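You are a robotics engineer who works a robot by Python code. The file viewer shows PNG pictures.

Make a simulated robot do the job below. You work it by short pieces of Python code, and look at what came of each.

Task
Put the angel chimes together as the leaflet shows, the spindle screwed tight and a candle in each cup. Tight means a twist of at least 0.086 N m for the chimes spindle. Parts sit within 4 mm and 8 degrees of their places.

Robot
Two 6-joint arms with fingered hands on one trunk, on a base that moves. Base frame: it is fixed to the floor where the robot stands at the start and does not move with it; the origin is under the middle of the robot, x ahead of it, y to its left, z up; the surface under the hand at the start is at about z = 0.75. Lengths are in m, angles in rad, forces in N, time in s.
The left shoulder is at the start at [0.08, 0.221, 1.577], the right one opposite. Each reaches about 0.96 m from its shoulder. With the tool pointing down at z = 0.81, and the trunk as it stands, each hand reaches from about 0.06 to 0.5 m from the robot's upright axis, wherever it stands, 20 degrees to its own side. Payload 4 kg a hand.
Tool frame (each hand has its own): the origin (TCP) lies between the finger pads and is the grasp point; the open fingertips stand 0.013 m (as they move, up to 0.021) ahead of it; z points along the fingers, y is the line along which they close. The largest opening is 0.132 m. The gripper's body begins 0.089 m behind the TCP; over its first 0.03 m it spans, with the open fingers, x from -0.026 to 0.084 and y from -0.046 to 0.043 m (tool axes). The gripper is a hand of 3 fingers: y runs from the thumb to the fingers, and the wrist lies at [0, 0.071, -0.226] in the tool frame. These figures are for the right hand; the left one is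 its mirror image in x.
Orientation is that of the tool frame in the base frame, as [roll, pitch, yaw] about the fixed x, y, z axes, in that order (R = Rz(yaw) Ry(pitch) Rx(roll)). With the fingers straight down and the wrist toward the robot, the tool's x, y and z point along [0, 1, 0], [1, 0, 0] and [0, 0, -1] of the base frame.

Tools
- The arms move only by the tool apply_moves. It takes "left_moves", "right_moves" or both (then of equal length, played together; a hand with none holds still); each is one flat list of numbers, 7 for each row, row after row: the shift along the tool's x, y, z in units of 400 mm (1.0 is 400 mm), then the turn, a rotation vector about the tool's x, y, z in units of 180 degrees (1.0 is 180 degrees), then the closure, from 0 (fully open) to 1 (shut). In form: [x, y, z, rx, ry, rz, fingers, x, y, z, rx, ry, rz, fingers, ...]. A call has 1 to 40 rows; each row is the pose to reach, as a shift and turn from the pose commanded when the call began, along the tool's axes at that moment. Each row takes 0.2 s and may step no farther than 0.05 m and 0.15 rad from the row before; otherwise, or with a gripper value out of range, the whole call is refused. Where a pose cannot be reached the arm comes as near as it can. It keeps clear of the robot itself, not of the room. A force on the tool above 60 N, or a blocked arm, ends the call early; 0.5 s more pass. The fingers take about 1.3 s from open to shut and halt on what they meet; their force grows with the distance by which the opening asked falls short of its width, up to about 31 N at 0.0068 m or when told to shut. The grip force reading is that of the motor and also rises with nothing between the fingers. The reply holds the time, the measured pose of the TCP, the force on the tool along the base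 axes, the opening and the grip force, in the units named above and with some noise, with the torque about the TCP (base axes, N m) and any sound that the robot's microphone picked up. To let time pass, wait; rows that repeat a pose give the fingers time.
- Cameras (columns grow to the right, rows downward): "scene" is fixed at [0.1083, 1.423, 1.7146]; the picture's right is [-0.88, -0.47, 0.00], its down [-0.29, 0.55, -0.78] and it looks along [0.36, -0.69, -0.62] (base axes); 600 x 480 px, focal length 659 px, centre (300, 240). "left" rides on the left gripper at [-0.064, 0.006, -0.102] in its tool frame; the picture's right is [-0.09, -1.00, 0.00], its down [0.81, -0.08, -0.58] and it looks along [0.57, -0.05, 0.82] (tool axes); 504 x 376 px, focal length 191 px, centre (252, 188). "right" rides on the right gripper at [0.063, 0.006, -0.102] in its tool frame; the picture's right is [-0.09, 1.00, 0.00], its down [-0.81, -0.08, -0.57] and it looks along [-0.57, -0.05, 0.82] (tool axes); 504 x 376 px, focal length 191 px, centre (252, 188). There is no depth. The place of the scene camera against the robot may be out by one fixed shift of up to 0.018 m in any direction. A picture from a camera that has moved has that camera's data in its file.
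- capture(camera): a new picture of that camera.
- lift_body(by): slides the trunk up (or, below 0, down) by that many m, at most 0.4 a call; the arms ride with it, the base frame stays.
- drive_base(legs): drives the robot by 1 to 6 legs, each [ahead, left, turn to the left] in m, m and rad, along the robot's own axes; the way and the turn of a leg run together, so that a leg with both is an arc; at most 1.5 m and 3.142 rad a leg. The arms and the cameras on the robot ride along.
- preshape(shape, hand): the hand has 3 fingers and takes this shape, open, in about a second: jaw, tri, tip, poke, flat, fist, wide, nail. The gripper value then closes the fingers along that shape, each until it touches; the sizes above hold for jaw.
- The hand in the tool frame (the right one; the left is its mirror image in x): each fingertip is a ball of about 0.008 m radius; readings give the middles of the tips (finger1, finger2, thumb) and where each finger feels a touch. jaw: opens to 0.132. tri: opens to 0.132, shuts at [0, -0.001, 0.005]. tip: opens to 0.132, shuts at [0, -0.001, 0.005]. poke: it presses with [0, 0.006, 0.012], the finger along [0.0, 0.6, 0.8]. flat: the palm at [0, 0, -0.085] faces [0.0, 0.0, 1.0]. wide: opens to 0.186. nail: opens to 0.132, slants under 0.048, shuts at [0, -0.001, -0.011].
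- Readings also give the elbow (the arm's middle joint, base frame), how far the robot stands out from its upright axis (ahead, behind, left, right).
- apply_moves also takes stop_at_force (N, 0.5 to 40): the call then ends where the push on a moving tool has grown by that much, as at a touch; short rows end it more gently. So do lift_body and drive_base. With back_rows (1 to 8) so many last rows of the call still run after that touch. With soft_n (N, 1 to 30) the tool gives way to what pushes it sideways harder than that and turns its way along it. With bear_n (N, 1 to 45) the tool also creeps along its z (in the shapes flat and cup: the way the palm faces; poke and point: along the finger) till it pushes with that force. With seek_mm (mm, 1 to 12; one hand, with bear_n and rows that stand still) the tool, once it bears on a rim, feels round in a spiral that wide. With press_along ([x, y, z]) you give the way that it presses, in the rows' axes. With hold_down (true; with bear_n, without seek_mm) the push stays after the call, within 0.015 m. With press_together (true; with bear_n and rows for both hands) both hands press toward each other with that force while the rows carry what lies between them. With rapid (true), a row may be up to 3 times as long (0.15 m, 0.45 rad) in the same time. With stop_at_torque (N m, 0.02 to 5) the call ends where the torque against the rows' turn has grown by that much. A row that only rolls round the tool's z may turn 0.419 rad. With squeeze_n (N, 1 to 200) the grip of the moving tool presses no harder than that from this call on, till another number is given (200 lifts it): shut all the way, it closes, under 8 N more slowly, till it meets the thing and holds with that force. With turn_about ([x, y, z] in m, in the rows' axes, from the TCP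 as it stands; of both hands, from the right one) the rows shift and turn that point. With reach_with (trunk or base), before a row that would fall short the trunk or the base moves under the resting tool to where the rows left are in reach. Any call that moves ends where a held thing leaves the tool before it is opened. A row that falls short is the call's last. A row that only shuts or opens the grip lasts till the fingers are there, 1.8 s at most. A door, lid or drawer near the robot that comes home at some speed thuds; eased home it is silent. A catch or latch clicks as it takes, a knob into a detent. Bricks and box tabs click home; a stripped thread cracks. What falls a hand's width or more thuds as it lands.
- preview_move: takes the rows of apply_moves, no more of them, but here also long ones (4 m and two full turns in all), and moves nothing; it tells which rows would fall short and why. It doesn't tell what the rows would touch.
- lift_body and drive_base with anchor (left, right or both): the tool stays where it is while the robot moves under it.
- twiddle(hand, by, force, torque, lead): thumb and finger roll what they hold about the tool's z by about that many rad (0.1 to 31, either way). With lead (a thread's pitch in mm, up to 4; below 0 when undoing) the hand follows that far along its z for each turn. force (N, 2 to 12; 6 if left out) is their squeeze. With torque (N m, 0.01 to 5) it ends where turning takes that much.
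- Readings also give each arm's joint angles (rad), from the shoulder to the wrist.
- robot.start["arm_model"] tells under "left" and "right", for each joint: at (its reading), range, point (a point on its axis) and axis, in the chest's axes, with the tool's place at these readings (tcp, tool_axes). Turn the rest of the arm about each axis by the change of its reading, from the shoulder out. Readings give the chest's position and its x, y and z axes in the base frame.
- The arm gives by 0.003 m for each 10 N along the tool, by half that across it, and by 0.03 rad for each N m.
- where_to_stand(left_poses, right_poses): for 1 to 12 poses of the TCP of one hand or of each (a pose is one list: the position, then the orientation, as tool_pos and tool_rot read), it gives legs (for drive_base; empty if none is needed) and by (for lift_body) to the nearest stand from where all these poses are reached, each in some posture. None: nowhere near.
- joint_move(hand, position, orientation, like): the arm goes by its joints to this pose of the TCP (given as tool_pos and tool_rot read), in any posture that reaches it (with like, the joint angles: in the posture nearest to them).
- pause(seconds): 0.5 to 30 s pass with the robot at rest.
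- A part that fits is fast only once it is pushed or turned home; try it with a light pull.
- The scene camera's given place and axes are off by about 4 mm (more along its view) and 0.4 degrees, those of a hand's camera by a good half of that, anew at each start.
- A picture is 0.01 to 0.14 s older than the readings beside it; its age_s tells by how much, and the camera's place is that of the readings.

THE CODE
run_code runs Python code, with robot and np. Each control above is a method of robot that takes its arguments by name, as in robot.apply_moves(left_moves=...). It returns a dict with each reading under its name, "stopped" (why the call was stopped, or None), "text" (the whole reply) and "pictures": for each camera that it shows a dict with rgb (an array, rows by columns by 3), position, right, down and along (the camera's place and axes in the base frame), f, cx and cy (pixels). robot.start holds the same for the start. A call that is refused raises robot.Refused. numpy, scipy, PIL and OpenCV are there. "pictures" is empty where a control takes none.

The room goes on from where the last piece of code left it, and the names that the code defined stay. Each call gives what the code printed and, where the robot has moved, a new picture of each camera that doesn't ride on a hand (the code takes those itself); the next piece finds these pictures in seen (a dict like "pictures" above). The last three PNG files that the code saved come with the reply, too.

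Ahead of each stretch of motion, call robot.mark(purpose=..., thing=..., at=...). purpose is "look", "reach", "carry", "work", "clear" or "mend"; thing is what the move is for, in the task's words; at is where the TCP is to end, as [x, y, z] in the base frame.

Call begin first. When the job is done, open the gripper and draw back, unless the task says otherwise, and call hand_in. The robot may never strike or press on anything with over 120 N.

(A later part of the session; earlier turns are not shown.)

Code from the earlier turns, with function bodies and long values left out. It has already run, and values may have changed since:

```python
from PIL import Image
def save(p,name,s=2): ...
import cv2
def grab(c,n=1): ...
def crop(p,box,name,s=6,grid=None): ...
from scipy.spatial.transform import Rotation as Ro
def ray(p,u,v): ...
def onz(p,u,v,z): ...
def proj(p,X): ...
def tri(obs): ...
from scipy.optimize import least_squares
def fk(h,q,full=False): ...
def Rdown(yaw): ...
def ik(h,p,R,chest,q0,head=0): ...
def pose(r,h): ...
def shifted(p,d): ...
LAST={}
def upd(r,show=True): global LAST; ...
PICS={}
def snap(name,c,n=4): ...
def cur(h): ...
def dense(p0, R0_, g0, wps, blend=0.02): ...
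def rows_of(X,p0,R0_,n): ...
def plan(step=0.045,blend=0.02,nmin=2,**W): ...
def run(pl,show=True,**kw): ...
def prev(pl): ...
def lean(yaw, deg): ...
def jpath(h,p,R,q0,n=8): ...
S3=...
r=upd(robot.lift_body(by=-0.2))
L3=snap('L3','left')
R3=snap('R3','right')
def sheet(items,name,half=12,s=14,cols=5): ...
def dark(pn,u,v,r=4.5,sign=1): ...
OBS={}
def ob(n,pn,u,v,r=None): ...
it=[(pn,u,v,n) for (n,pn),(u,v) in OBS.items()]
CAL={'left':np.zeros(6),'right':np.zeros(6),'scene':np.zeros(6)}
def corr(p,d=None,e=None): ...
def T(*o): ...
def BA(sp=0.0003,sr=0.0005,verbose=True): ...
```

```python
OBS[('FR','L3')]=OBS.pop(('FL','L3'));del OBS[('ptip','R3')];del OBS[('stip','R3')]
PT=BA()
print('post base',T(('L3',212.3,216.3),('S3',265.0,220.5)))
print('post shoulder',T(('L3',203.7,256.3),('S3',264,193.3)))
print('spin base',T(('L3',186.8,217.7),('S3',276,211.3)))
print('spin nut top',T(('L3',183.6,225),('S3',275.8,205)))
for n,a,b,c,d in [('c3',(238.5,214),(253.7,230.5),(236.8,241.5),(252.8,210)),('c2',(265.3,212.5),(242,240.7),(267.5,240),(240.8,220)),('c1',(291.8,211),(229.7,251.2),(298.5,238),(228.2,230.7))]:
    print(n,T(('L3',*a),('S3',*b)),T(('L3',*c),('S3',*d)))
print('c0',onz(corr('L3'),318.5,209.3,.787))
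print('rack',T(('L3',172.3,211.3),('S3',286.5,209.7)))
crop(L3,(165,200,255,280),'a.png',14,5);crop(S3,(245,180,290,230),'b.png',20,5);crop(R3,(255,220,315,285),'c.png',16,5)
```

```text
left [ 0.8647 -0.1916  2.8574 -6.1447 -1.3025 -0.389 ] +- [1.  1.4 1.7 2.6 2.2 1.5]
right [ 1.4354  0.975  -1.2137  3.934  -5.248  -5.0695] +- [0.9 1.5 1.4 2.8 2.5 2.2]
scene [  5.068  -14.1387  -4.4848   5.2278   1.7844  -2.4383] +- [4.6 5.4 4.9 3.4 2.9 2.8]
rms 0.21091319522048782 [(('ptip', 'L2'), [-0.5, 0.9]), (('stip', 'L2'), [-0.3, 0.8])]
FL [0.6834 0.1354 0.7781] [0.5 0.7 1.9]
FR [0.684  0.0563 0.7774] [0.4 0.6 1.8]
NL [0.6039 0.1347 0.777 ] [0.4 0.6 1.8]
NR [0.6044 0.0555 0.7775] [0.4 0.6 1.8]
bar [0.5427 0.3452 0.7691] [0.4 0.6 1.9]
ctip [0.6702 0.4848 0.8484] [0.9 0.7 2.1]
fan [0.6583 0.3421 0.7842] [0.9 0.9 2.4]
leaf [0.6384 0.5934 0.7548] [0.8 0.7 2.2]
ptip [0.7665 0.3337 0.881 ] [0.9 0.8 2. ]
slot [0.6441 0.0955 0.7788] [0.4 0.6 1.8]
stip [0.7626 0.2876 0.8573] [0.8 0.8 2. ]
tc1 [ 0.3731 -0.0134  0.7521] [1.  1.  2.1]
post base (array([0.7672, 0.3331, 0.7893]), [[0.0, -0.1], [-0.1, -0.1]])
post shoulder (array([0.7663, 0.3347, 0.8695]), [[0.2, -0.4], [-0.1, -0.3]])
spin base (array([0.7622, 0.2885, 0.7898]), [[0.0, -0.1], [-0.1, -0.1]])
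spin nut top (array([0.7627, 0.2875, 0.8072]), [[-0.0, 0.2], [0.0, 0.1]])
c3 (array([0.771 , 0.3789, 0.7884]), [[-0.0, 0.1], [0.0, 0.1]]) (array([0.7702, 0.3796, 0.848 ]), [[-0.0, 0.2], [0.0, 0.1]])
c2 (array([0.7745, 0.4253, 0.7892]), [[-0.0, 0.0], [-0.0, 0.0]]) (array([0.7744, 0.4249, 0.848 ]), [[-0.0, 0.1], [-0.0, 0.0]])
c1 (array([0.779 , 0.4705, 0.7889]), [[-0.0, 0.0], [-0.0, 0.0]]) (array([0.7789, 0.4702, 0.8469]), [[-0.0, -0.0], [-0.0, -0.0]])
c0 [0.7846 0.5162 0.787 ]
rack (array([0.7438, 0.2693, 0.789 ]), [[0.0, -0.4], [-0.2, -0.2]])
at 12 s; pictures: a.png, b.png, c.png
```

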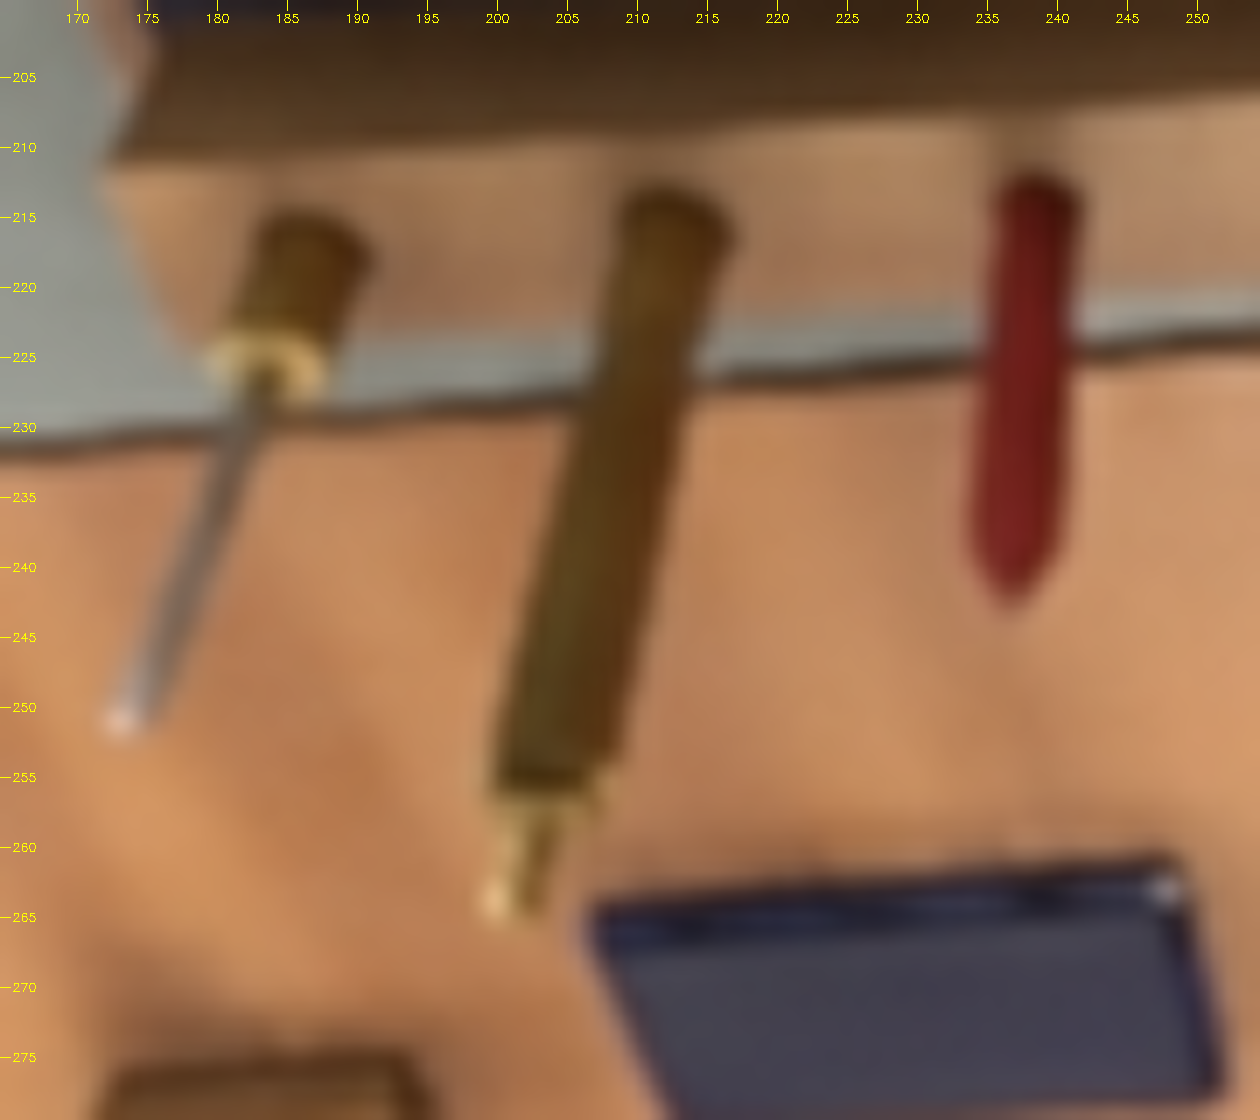

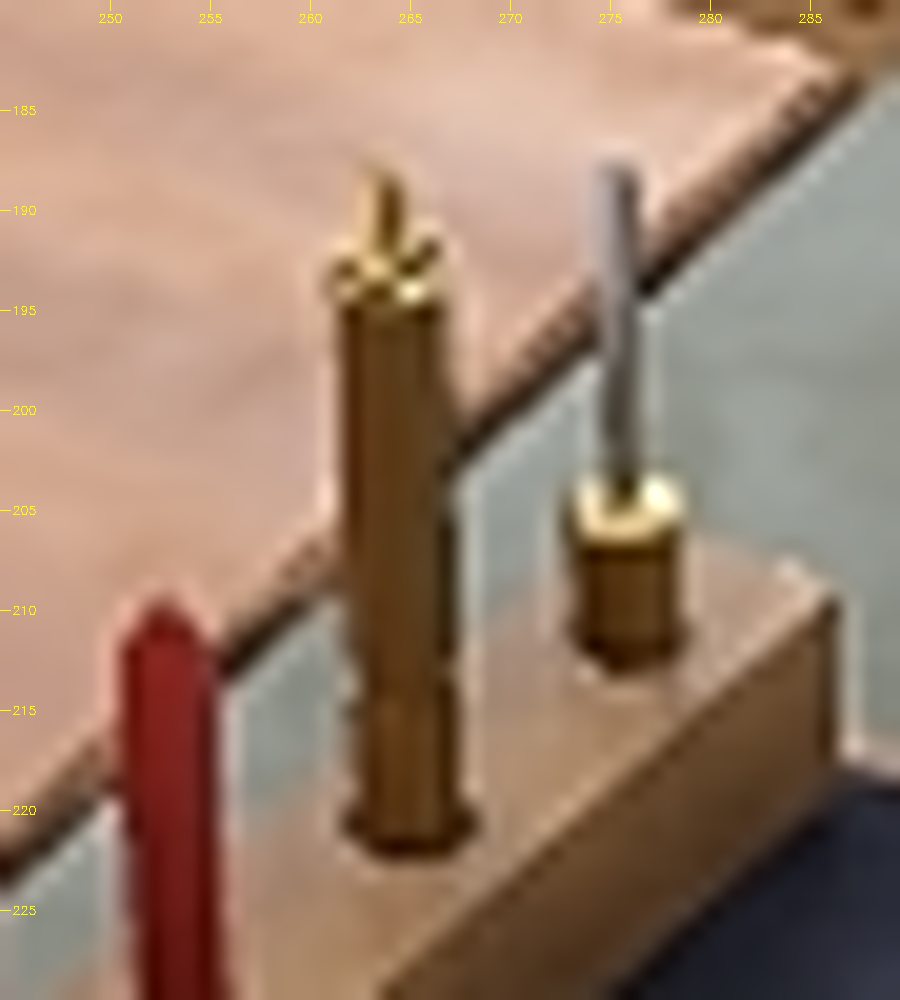

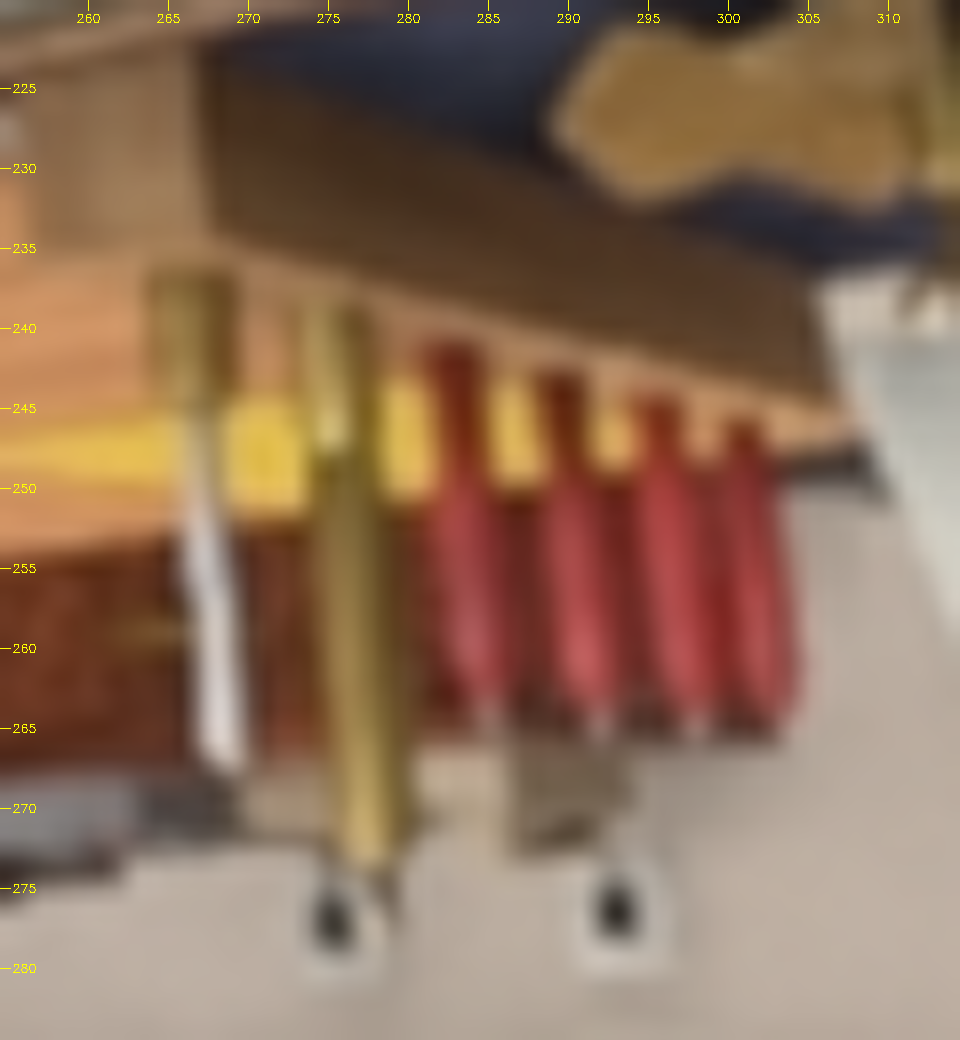

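```python
robot.mark(purpose='reach',thing='chimes post',at=[0.767,0.333,0.845])
r=upd(robot.preshape(shape='tri',hand='left'))
print(r['left_fingertips'],r['left_shape'])
L3b=snap('L3b','left',2);crop(L3b,(0,0,504,376),'a.png',2,20)
```

```text
t 13.3 stopped: None
  left [0.609, 0.4295, 0.9312] [-179.74    0.06  -14.95] F [-0.1, -0.7, -1.1] M [0.03, 0.0, 0.0] gap 0.1316 g 0.0
  right [0.5533, -0.0247, 0.8197] [ 179.51   29.97 -125.36] F [0.1, 0.7, 1.0] M [-0.06, 0.04, 0.02] gap 0.1318 g 0.0
[[-0.0123, 0.0743, 0.0053], [0.0119, 0.0736, 0.0046], [0.0002, -0.0751, 0.0041]] tri
L3b cam in tool [-0.0634  0.0072 -0.1025] [ 0.5736 -0.0537  0.8174]
at 13 s; pictures: scene, a.png
```

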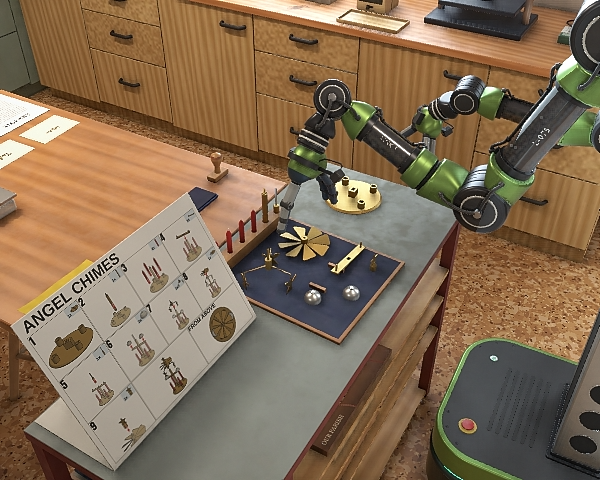

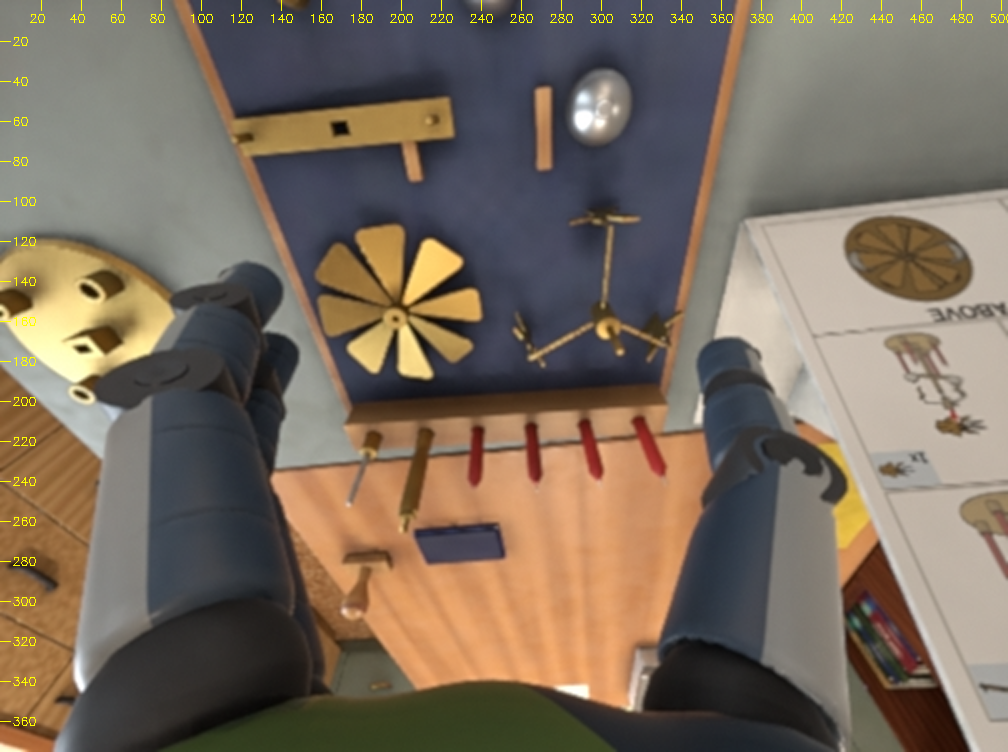

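```python
run(plan(left=[((0.733,0.361,0.885),-40,0.68)]))
print(LAST['left_fingertips'])
L4=snap('L4','left');crop(L4,(0,0,504,376),'a.png',3,20);crop(L4,(200,110,310,260),'b.png',9,10)
```

```text
t 14.9 stopped: None
  left [0.7321, 0.3588, 0.8827] [179.68  -0.11 -40.05] F [0.1, -0.2, -0.1] M [-0.01, 0.01, 0.02] gap 0.0509 g 8.1
  right [0.5532, -0.0248, 0.8197] [ 179.51   29.97 -125.36] F [0.3, -0.1, -0.7] M [0.01, -0.01, -0.02] gap 0.1318 g 0.1
[[-0.0122, 0.0331, 0.0051], [0.0123, 0.0328, 0.0049], [0.0001, -0.0348, 0.0037]]
L4 cam in tool [-0.0642  0.0048 -0.1045] [ 0.5741 -0.0535  0.817 ]
at 15 s; pictures: scene, a.png, b.png
```

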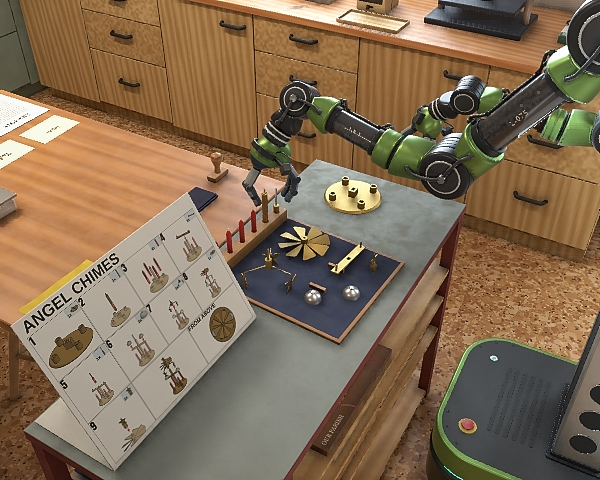

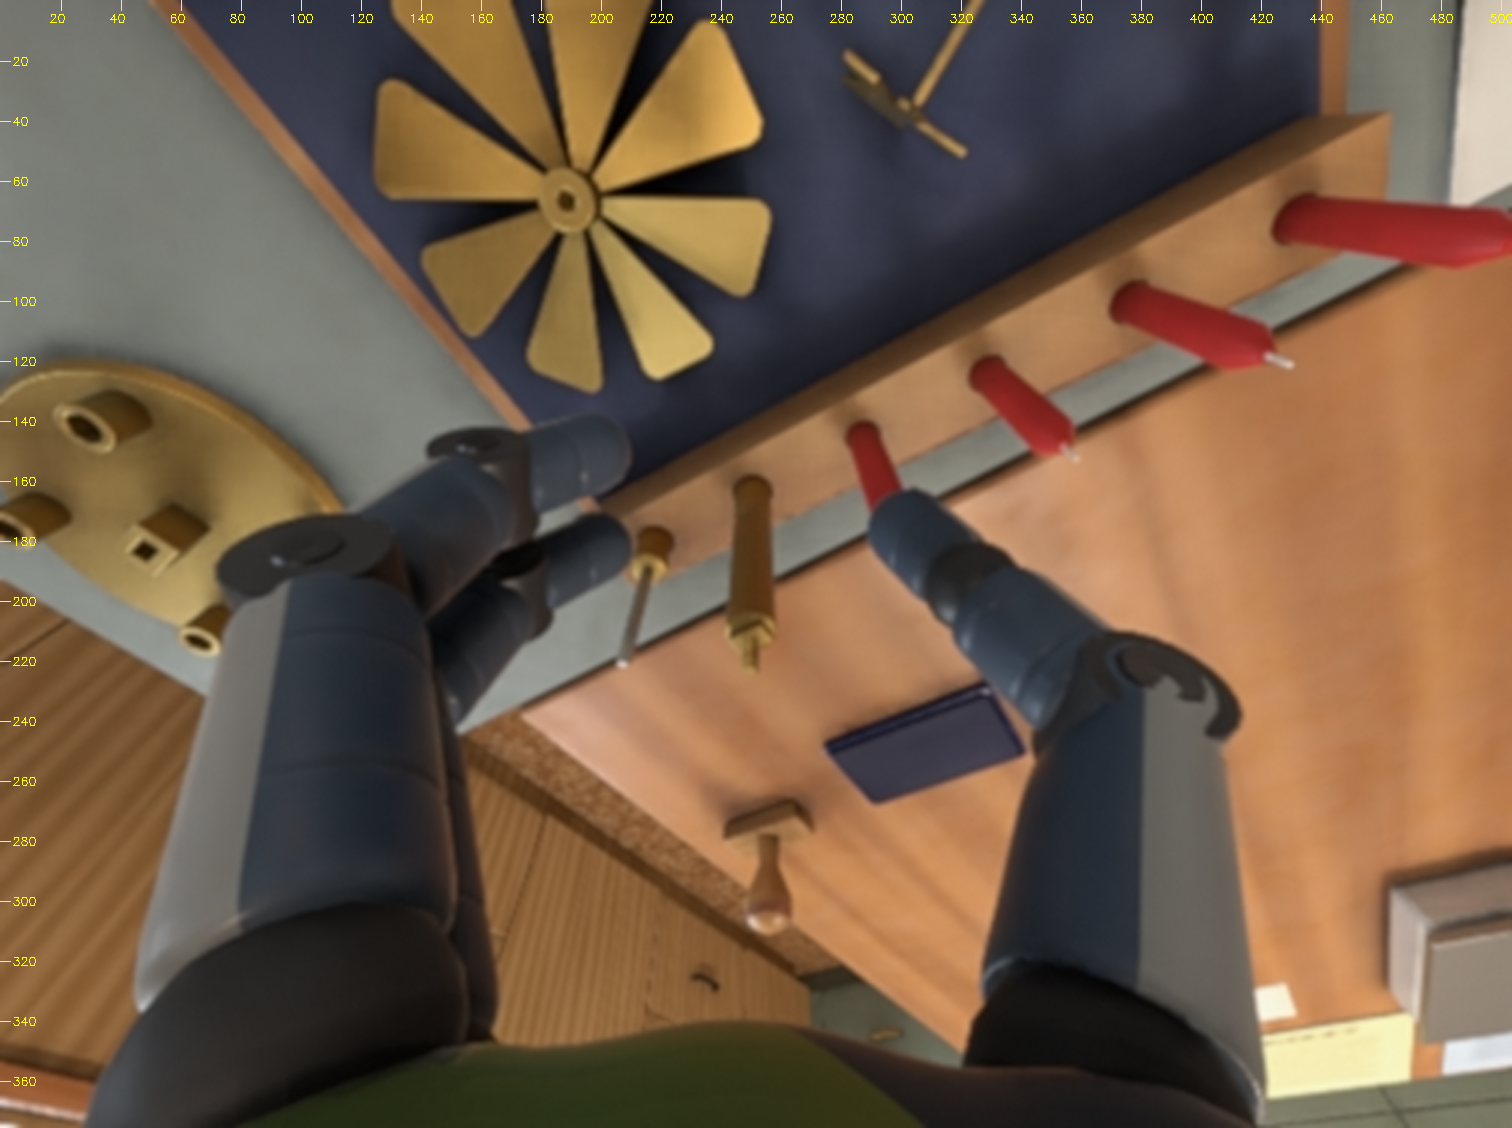

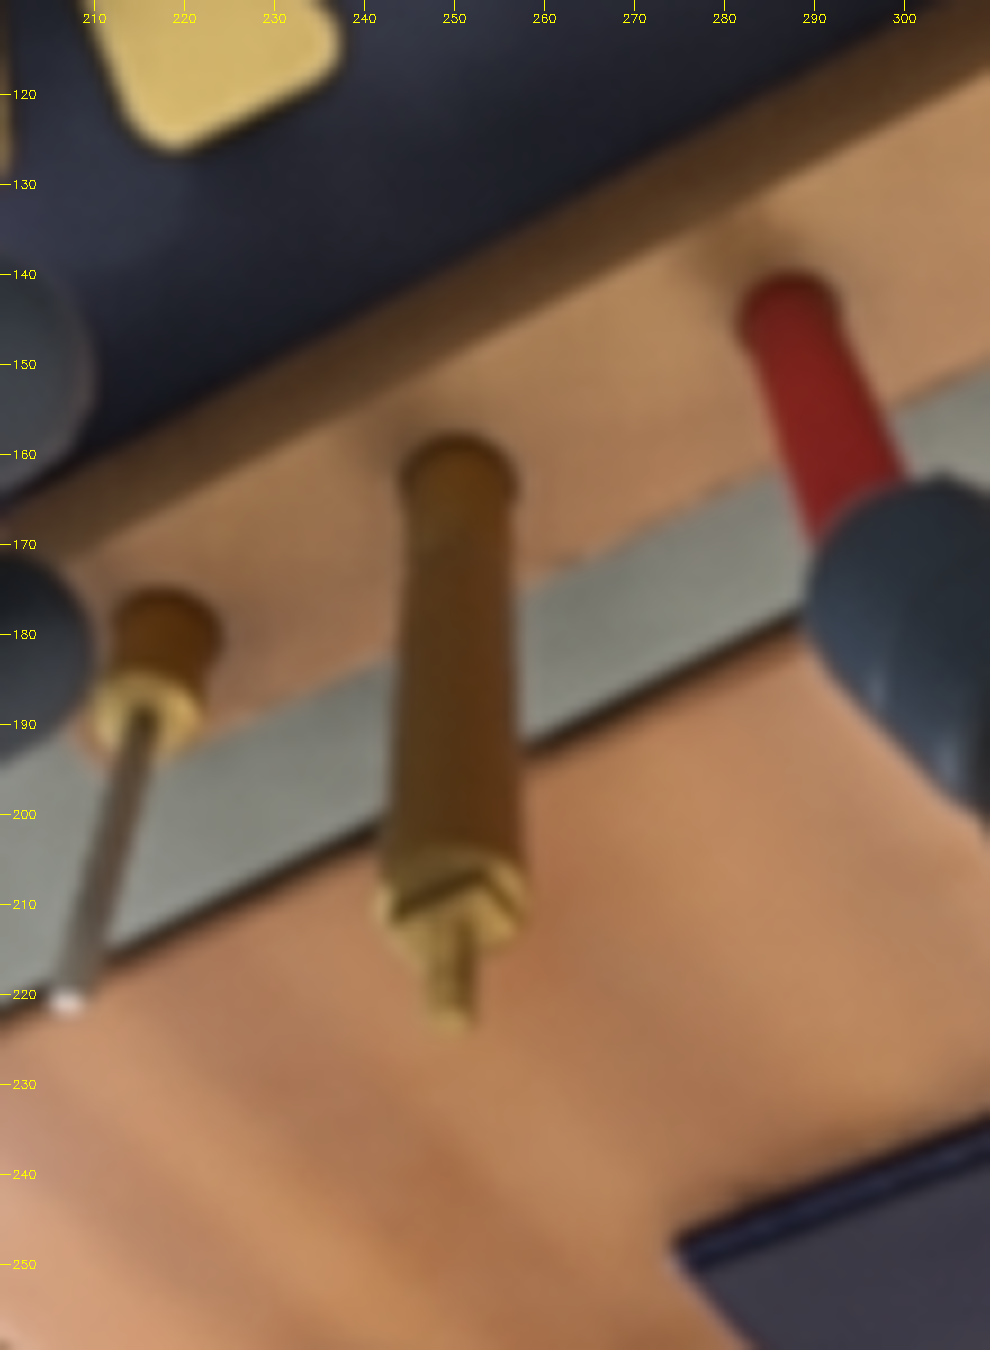

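```python
for a in [('fan','L4',188.5,66.7,5),('NL','L4',28,141.5,6),('slot','L4',48.3,183.3,4.5),('FR','L4',66.3,212.7,4),('ptip','L4',249.7,222.3),('stip','L4',206.8,221)]: ob(*a)
PT=BA()
def ring(c,r,n=(0,0,1),k=48):
    n=np.array(n,float);n/=np.linalg.norm(n);a=np.cross(n,[.3,.8,.5]);a/=np.linalg.norm(a);b=np.cross(n,a);t=np.linspace(0,2*np.pi,k+1)
    return np.array(c)+r*(np.outer(np.cos(t),a)+np.outer(np.sin(t),b))
def over(pn,box,curves,name,s=8,gain=1.0,ret=False):
    p=corr(pn);a=np.clip(p['rgb']*gain,0,255).astype(np.uint8);x0,y0,x1,y1=[int(b) for b in box]
    im=cv2.warpAffine(a,np.array([[s,0,(-x0+.5)*s-.5],[0,s,(-y0+.5)*s-.5]],float),((x1-x0)*s,(y1-y0)*s),flags=cv2.INTER_CUBIC)
    cols=[(0,255,255),(0,255,0),(255,0,255),(255,255,255)]
    for i,c in enumerate(curves):
        uv=(proj(p,np.atleast_2d(c))-[x0,y0]+.5)*s-.5
        if len(uv)==1: cv2.drawMarker(im,tuple(int(round(a)) for a in uv[0]),cols[i%4],0,12,1)
        else: cv2.polylines(im,[np.round(uv*16).astype(np.int32)],False,cols[i%4],1,cv2.LINE_AA,4)
    g=10 if s<12 else 5
    for x in range((x0//g+1)*g,x1,g):
        X=int((x-x0+0.5)*s); cv2.line(im,(X,0),(X,10),(255,255,0),1); cv2.putText(im,str(x),(X-12,22),0,0.4,(255,255,0),1)
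    for y in range((y0//g+1)*g,y1,g):
        Y=int((y-y0+0.5)*s); cv2.line(im,(0,Y),(10,Y),(255,255,0),1); cv2.putText(im,str(y),(12,Y+4),0,0.4,(255,255,0),1)
    if ret: return im
    Image.fromarray(im).save(name)
MT={'left':np.array([-0.064,0.006,-0.1023]),'right':np.array([0.0638,0.006,-0.1020])};MR={}
for h in MT:
    ps=[p for p in PICS.values() if p['cam']==h]
    MR[h]=Ro.from_matrix([p['tool'][1].T@np.c_[p['right'],p['down'],p['along']] for p in ps]).mean().as_matrix()
def toolof(p):
    if isinstance(p,str): p=PICS[p]
    R=Ro.from_matrix(np.c_[p['right'],p['down'],p['along']]@MR[p['cam']].T).as_matrix();return p['position']-R@MT[p['cam']],R
def tipcurves(pn,r=.008):
    t,R=toolof(pn);o=corr(pn)['position']
    return [ring(t+R@a,r,t+R@a-o) for a in PICS[pn]['tips']]
print(toolof('L4')[0],toolof('L3')[0],toolof('L2')[0])
over('L4',(170,125,330,235),tipcurves('L4')+[ring([.7668,.3335,z],.006) for z in (.789,.868)],'a.png',10,1.5)
over('L3',(100,120,400,210),tipcurves('L3'),'b.png',5,1.3)
over('R3',(100,120,400,210),tipcurves('R3'),'c.png',5,1.3)
```

```text
left [-0.2454 -0.9221  3.1374 -7.4438  0.5859 -0.0842] +- [0.8 1.3 1.5 1.9 1.9 1.4]
right [ 1.6733  0.7138 -1.0857  4.0086 -6.1834 -4.5006] +- [0.9 1.4 1.4 2.7 2.5 2.1]
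scene [  6.8835 -16.0983  -5.7368   3.8662   0.539   -2.2597] +- [4.5 5.2 4.7 3.2 2.9 2.7]
rms 0.22592202153607982 [(('ptip', 'L2'), [-0.4, 1.2]), (('stip', 'L2'), [-0.3, 1.0])]
FL [0.6836 0.1355 0.7777] [0.5 0.6 1.8]
FR [0.6842 0.0564 0.777 ] [0.4 0.6 1.7]
NL [0.6041 0.1349 0.7765] [0.3 0.5 1.7]
NR [0.6045 0.0557 0.777 ] [0.3 0.5 1.6]
bar [0.5428 0.345  0.769 ] [0.4 0.6 1.8]
ctip [0.6702 0.4845 0.8481] [0.9 0.7 2. ]
fan [0.658  0.3425 0.7847] [0.5 0.5 1.9]
leaf [0.6385 0.5933 0.7546] [0.8 0.6 2.1]
ptip [0.7671 0.3334 0.8807] [0.8 0.7 1.9]
slot [0.6442 0.0956 0.7784] [0.3 0.5 1.7]
stip [0.7629 0.2871 0.8571] [0.7 0.8 1.8]
tc1 [ 0.3731 -0.013   0.7519] [1.  0.9 2. ]
[0.7328 0.3598 0.8849] [0.6091 0.4281 0.9319] [0.6087 0.4284 1.1302]
at 15 s; pictures: a.png, b.png, c.png
```

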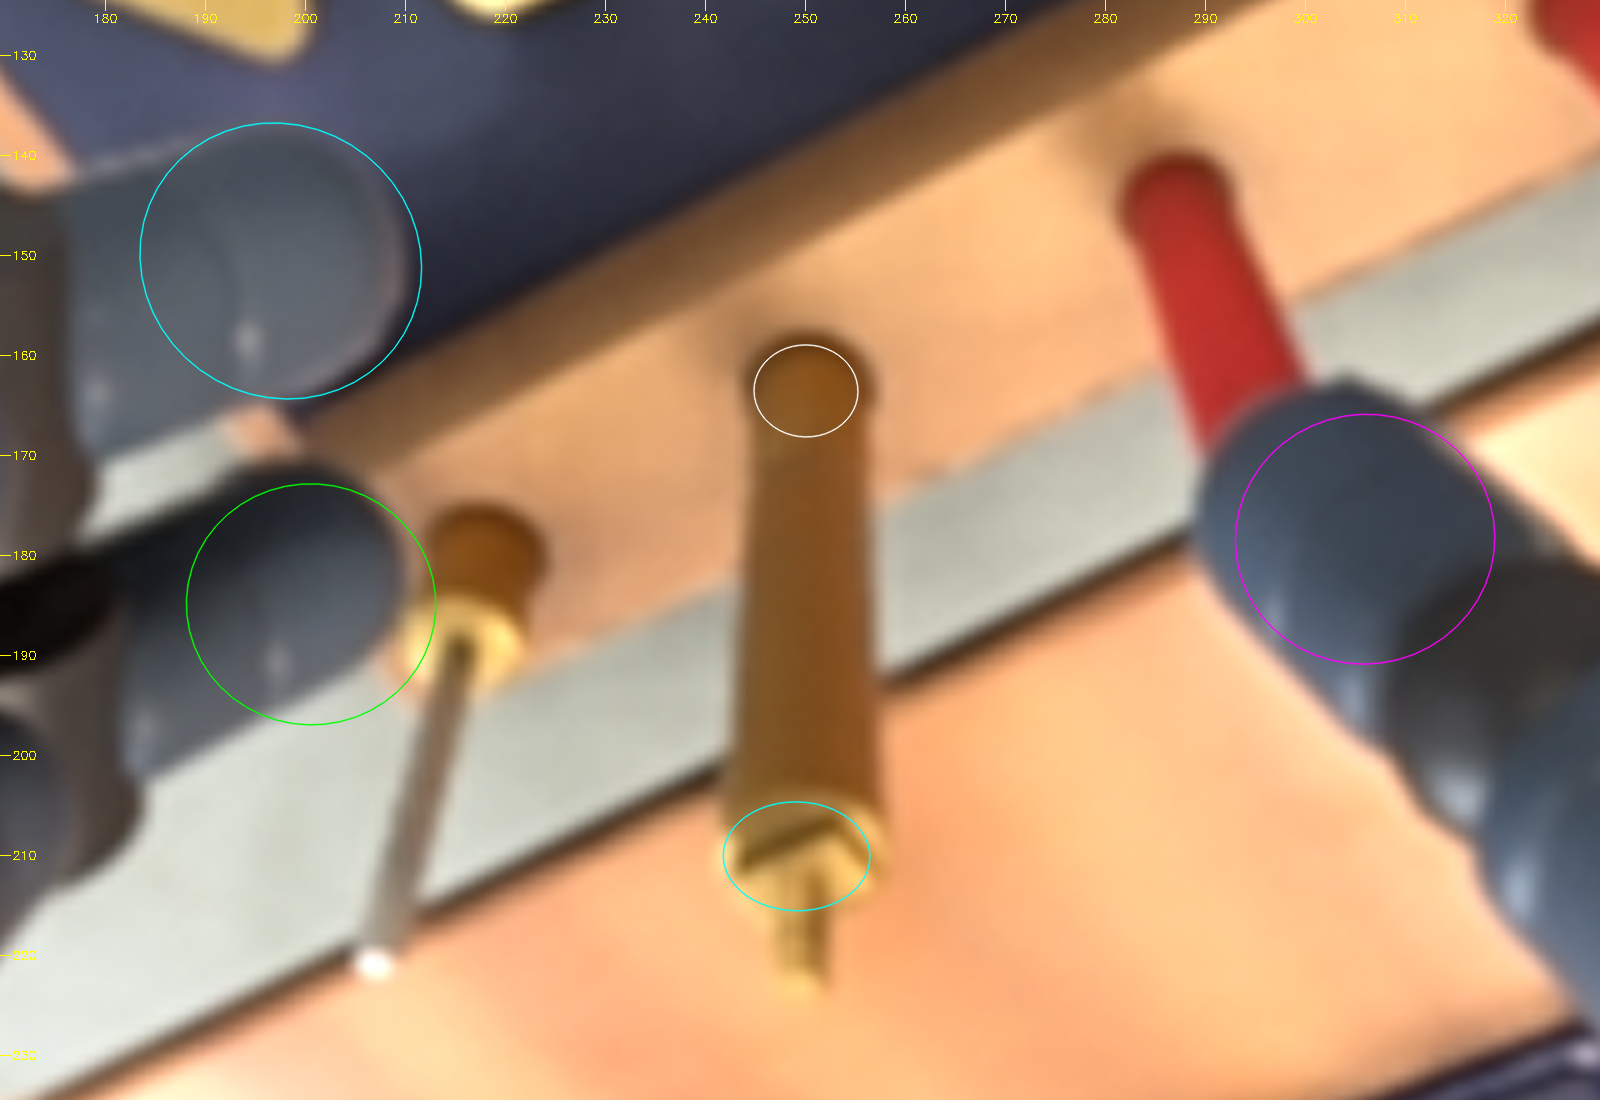

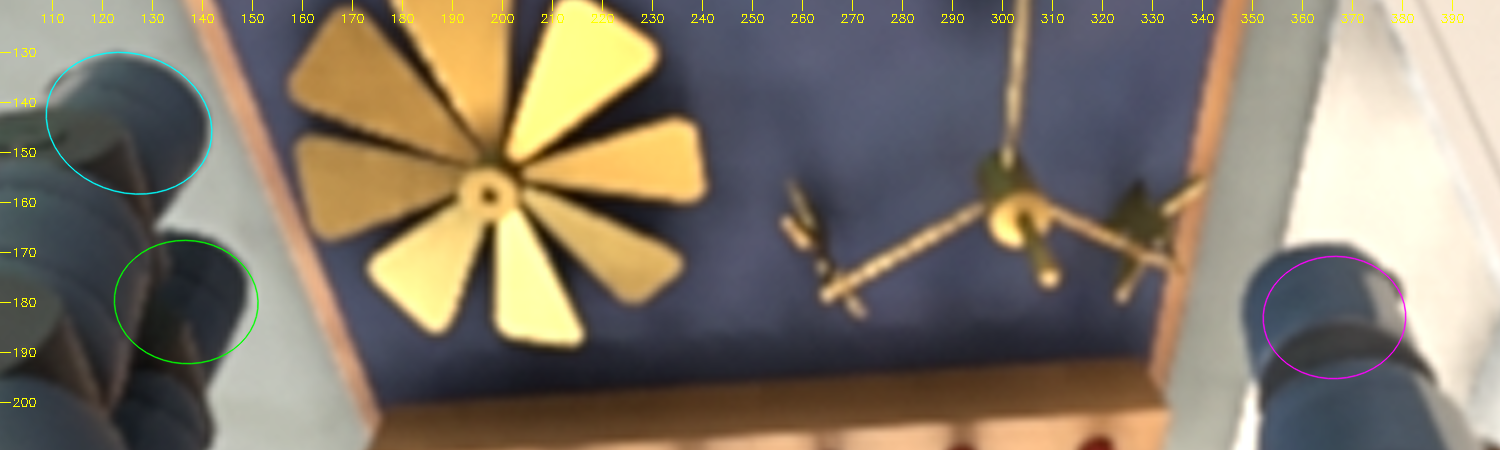

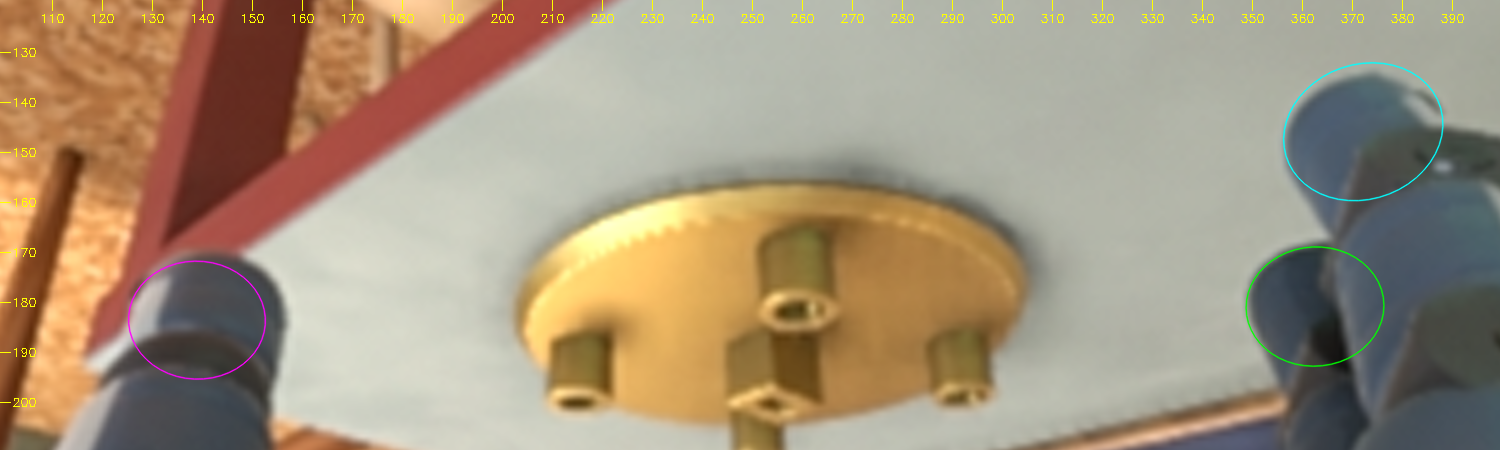

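```python
def cur(h):
    p=robot.capture(camera=h)['pictures'][h];p['cam']=h
    return toolof(p)
def at(pt,R,off):  # TCP such that the tool point off lies at pt
    R=R if np.ndim(R) else Rdown(R)
    return np.array(pt,float)-R@np.array(off,float)
g=at([.7671,.3334,.835],-50,[0,.002,0]);print(g)
run(plan(left=[(g+[-.003,.003,.045],-50,0.72),(g,-50,0.76)],step=0.025,blend=0.012))
print(cur('left')[0],LAST['left_fingertips'])
L5=snap('L5','left')
over('L5',(170,110,340,290),tipcurves('L5')+[ring([.7671,.3334,z],.006) for z in (.789,.83,.868)],'a.png',7,1.3)
```

```text
[0.7686 0.3347 0.835 ]
t 16.6 stopped: None
  left [0.7692, 0.335, 0.8351] [-179.85    0.11  -49.62] F [-1.2, -0.1, 0.3] M [-0.03, -0.02, 0.01] gap 0.0307 g 0.1
  right [0.5533, -0.0249, 0.8195] [ 179.51   29.97 -125.36] F [-0.7, 0.2, -0.4] M [0.04, -0.01, -0.01] gap 0.1318 g 0.2
[0.7694 0.3349 0.8354] [[-0.0124, 0.0238, 0.0052], [0.0119, 0.0239, 0.0055], [-0.0006, -0.0246, 0.0034]]
L5 cam in tool [-0.0636  0.0061 -0.1027] [ 0.5719 -0.0554  0.8184]
at 17 s; pictures: scene, a.png
```

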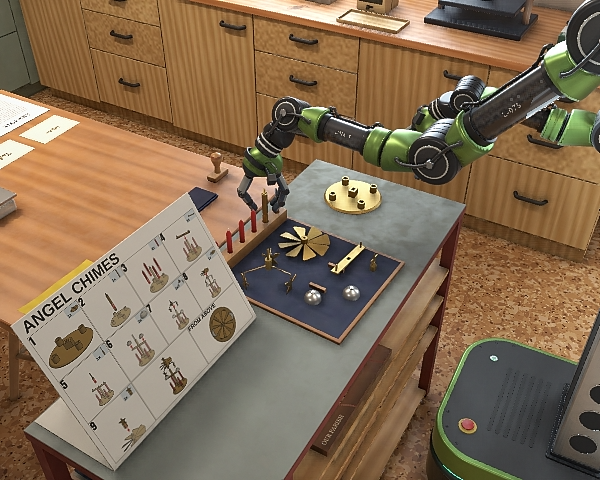

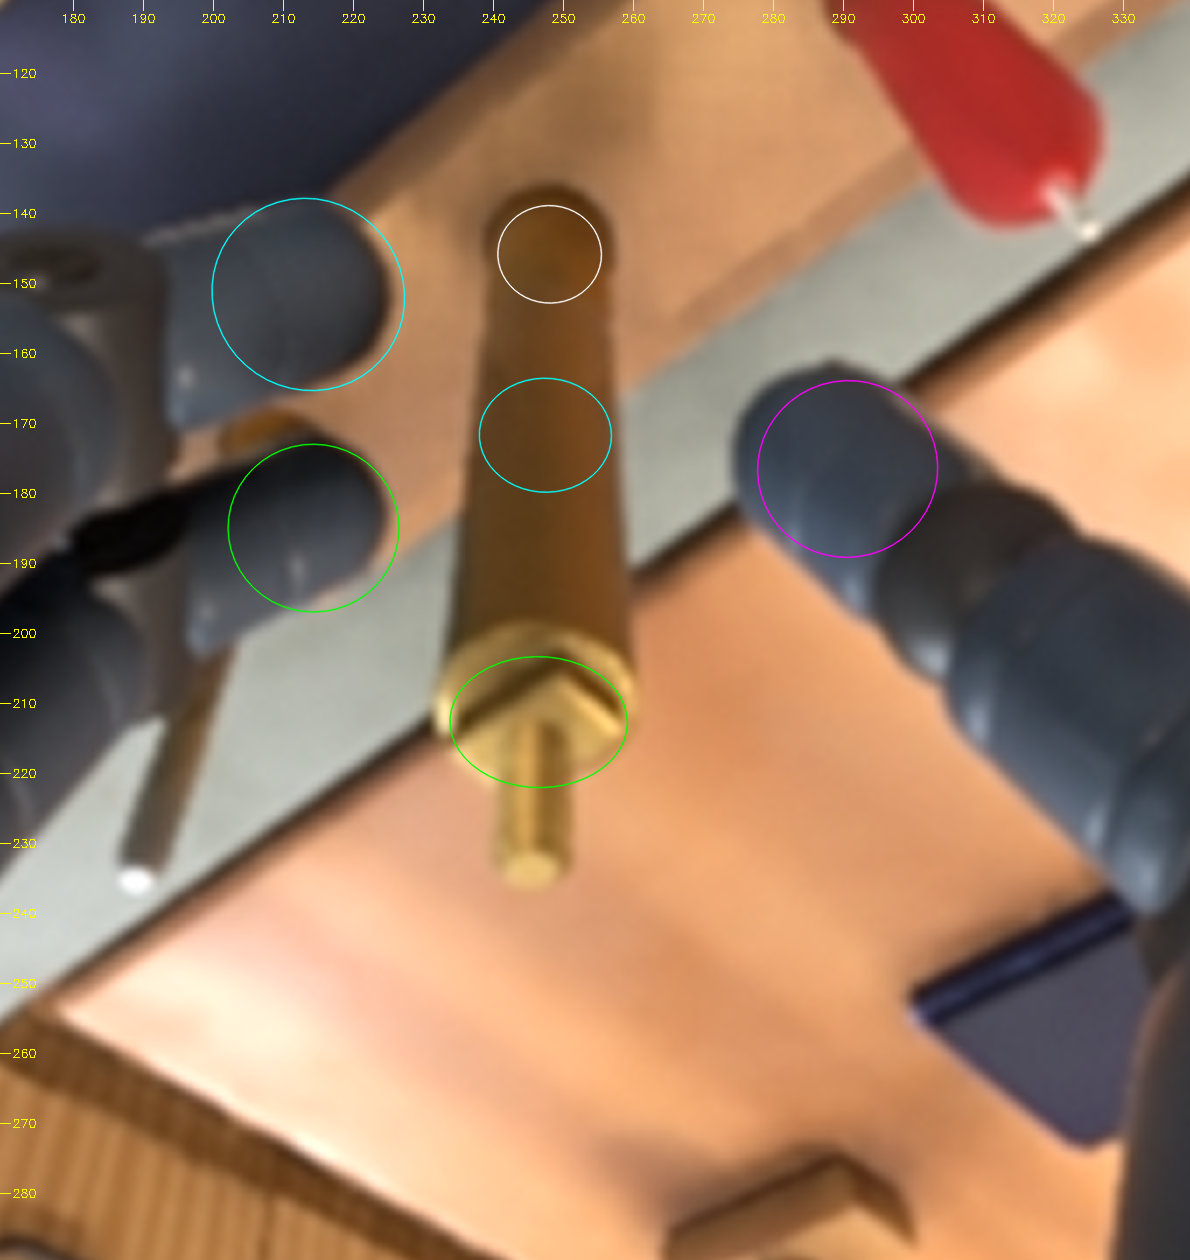

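```python
for a in [('ptip','L5',245.3,233.5),('stip','L5',188.8,235.4),('psh','L5',246,210.5),('psh','L4',249.7,209.6),('psh','S3',264,193.5),('phole','L5',248.2,144.8),('phole','L4',250.3,163.2),('phole','L3',212.5,216.5),('phole','S3',265.1,220.3),('w3','L5',325,142.3)]: ob(*a)
del OBS[('ptip','L2')],OBS[('stip','L2')],OBS[('ptip','R2')]
# fingertip balls: known in the tool frame
TOBS=[('L4',0,195.8,151),('L4',1,198.3,183.2),('L4',2,303.3,176.8),('L5',0,211.7,151.3),('L5',1,212.7,183.3),('L5',2,288.5,175.5)]
def BA(sp=0.0003,sr=0.0005,verbose=True,only=None):
    names=sorted({n for n,_ in OBS});names=[n for n in names if sum(k[0]==n for k in OBS)>1]
    keys=[k for k in OBS if k[0] in names]
    pns=sorted({p for n,p in keys if PICS[p]['cam']!='scene'});cams=['left','right','scene']
    X0=np.array([T(*[(pn,*uv) for (m,pn),uv in OBS.items() if m==n])[0] for n in names])
    pri=np.r_[[.0025]*3,[.004]*3,[.0025]*3,[.004]*3,[.012]*3,[.007]*3]
    TP=[(pn,toolof(pn)[0]+toolof(pn)[1]@PICS[pn]['tips'][i],np.array([u,v])) for pn,i,u,v in TOBS]
    def f(x,raw=False):
        C=dict(zip(cams,x[:18].reshape(3,6)));E=dict(zip(pns,x[18:18+6*len(pns)].reshape(-1,6)));X=dict(zip(names,x[18+6*len(pns):].reshape(-1,3)))
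        cc={pn:corr(pn,C[PICS[pn]['cam']],E.get(pn)) for pn in {k[1] for k in keys}}
        res=np.array([proj(cc[pn],X[n])-OBS[(n,pn)] for n,pn in keys])
        rt=np.array([proj(corr(pn,C[PICS[pn]['cam']]),X_)-uv for pn,X_,uv in TP])
        if raw: return C,E,X,res,rt
        return np.r_[res.ravel()/0.3,rt.ravel()/1.5,x[:18]/pri,(x[18:18+6*len(pns)].reshape(-1,6)/np.r_[[sp]*3,[sr]*3]).ravel()]
    s=least_squares(f,np.r_[np.concatenate([CAL[c] for c in cams]),np.zeros(6*len(pns)),X0.ravel()],loss='soft_l1',f_scale=2,x_scale=1e-3,max_nfev=15)
    C,E,X,res,rt=f(s.x,True);CAL.update(C)
    sd=np.sqrt(np.diag(np.linalg.inv(s.jac.T@s.jac)))
    if verbose:
        for i,c in enumerate(cams): print(c,(C[c]*1000).round(2),'+-',(sd[6*i:6*i+6]*1000).round(1))
        print('rms',res.std(),[(k,r.round(1).tolist()) for k,r in zip(keys,res) if abs(r).max()>.6]);print('tips',rt.round(1).tolist())
        print('E',{k:(v[:3]*1000).round(1).tolist() for k,v in E.items()})
        for i,n in enumerate(names):
            if only is None or n in only: print(n,X[n],(sd[18+6*len(pns)+3*i:][:3]*1000).round(1))
    return X
PT=BA()
t,R=toolof('L5')
for n in ['ptip','psh','phole']: print(n,R.T@(PT[n]-t))
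print([onz(corr('L5'),u,v,PT['psh'][2]+.0025) for u,v in [(235.3,215),(249.6,206.8),(258,213.5)]])
```

```text
left [ 0.82 -0.1   2.94 -5.78 -0.4  -0.4 ] +- [0.4 0.5 0.8 1.5 1.5 1.2]
right [ 1.93  1.42 -0.93  6.09 -7.38 -3.74] +- [0.9 1.1 0.9 2.9 2.6 2.1]
scene [  6.43 -16.7   -9.32   3.36   0.52  -2.44] +- [4.3 4.8 4.  3.1 2.7 2.5]
rms 0.1561298002644149 []
tips [[0.6, -1.2], [1.2, 0.8], [0.9, 0.7], [0.5, -0.6], [0.4, 0.7], [0.4, 0.1]]
E {'L0': [-0.1, 0.1, -0.0], 'L2': [0.1, 0.2, 0.1], 'L3': [0.2, -0.2, -0.1], 'L4': [-0.5, -0.2, 0.1], 'L5': [-0.1, 0.1, -0.1], 'R0': [0.3, 0.4, 0.3], 'R1': [-0.2, -0.7, -0.2], 'R2': [-0.5, -0.1, -0.0], 'R3': [0.3, 0.3, -0.0]}
FL [0.6839 0.1353 0.7775] [0.5 0.5 1.1]
FR [0.6844 0.0562 0.777 ] [0.3 0.4 0.9]
NL [0.6042 0.1348 0.7766] [0.3 0.4 0.8]
NR [0.6046 0.0557 0.7771] [0.3 0.4 0.9]
bar [0.5429 0.3453 0.7687] [0.4 0.5 1.2]
ctip [0.6706 0.4851 0.8483] [0.8 0.5 1.3]
fan [0.6584 0.3428 0.7844] [0.4 0.4 1.1]
leaf [0.6387 0.594  0.7544] [0.7 0.5 1.4]
phole [0.767  0.3345 0.7899] [0.6 0.5 1.4]
psh [0.7673 0.3342 0.8678] [1.1 1.  1.7]
ptip [0.7679 0.3335 0.8811] [0.9 0.8 1.2]
slot [0.6444 0.0955 0.7785] [0.3 0.4 0.8]
stip [0.7643 0.2868 0.8564] [0.5 0.6 1. ]
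tc1 [ 0.3729 -0.0128  0.7519] [0.9 0.9 1.6]
ptip [-0.      0.0019 -0.0457]
psh [-0.0009  0.002  -0.0324]
phole [-0.0011  0.0023  0.0455]
[array([0.7642, 0.3303, 0.8703]), array([0.7653, 0.3386, 0.8703]), array([0.771 , 0.3385, 0.8703])]
at 17 s; pictures: none, as the robot has not moved
```

```python
def rows(h,lst,**kw):
    # lst of (base-frame shift [m], closure) or (shift, closure, yaw turn deg about base z), relative to the commanded pose
    _,R=cur(h);out=[]
    for a in lst:
        rv=R.T@np.array([0,0,np.radians(a[2])]) if len(a)>2 else np.zeros(3)
        out.append(np.r_[R.T@np.array(a[0],float)/0.4,rv/np.pi,a[1]])
    return run({h+'_moves':np.array(out)},**kw)
def extra(r):
    std={'time','stopped','text','pictures','trunk travel left (down, up)','robot x, y, heading','stands out','chest position','chest axes'}
    for k,v in r.items():
        if k in std or k.split('_',1)[-1] in ('tool_pos','tool_rot','ft_force','moment','finger_gap','gripper_force','shape','joint angles','elbow'): continue
        print('  ',k,v)
r=rows('left',[([0,0,0],1.0)],squeeze_n=25);extra(r)
L6=snap('L6','left')
over('L6',(170,110,340,290),tipcurves('L6'),'a.png',7,1.3)
```

```text
t 19.1 stopped: None
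  left [0.7694, 0.3355, 0.8348] [-179.97    0.23  -49.62] F [-0.4, 0.5, 0.5] M [0.04, 0.02, 0.01] gap 0.0028 g 20.3
  right [0.5533, -0.0248, 0.8195] [ 179.51   29.97 -125.36] F [0.5, -0.7, 0.1] M [-0.01, 0.02, -0.02] gap 0.1318 g 0.0
   left_mean force [-0.12, 0.17, 0.05]
   left_fingertips [[-0.0122, 0.0108, 0.0047], [0.0119, 0.003, 0.0032], [0.0002, -0.0074, 0.0016]]
   left_touch [[-0.0064, 0.0085, 0.0053], [0.0068, 0.006, 0.0012], [0.0005, -0.0015, 0.0034]]
   right_mean force [-0.08, 0.15, 0.07]
   right_fingertips [[0.0129, 0.0738, 0.0045], [-0.0122, 0.0744, 0.0051], [-0.0008, -0.0755, 0.004]]
   left joints allow a turn about the tool's z of [0.524, -0.873]
L6 cam in tool [-0.0636  0.0062 -0.1028] [ 0.5719 -0.0567  0.8183]
at 19 s; pictures: scene, a.png
```

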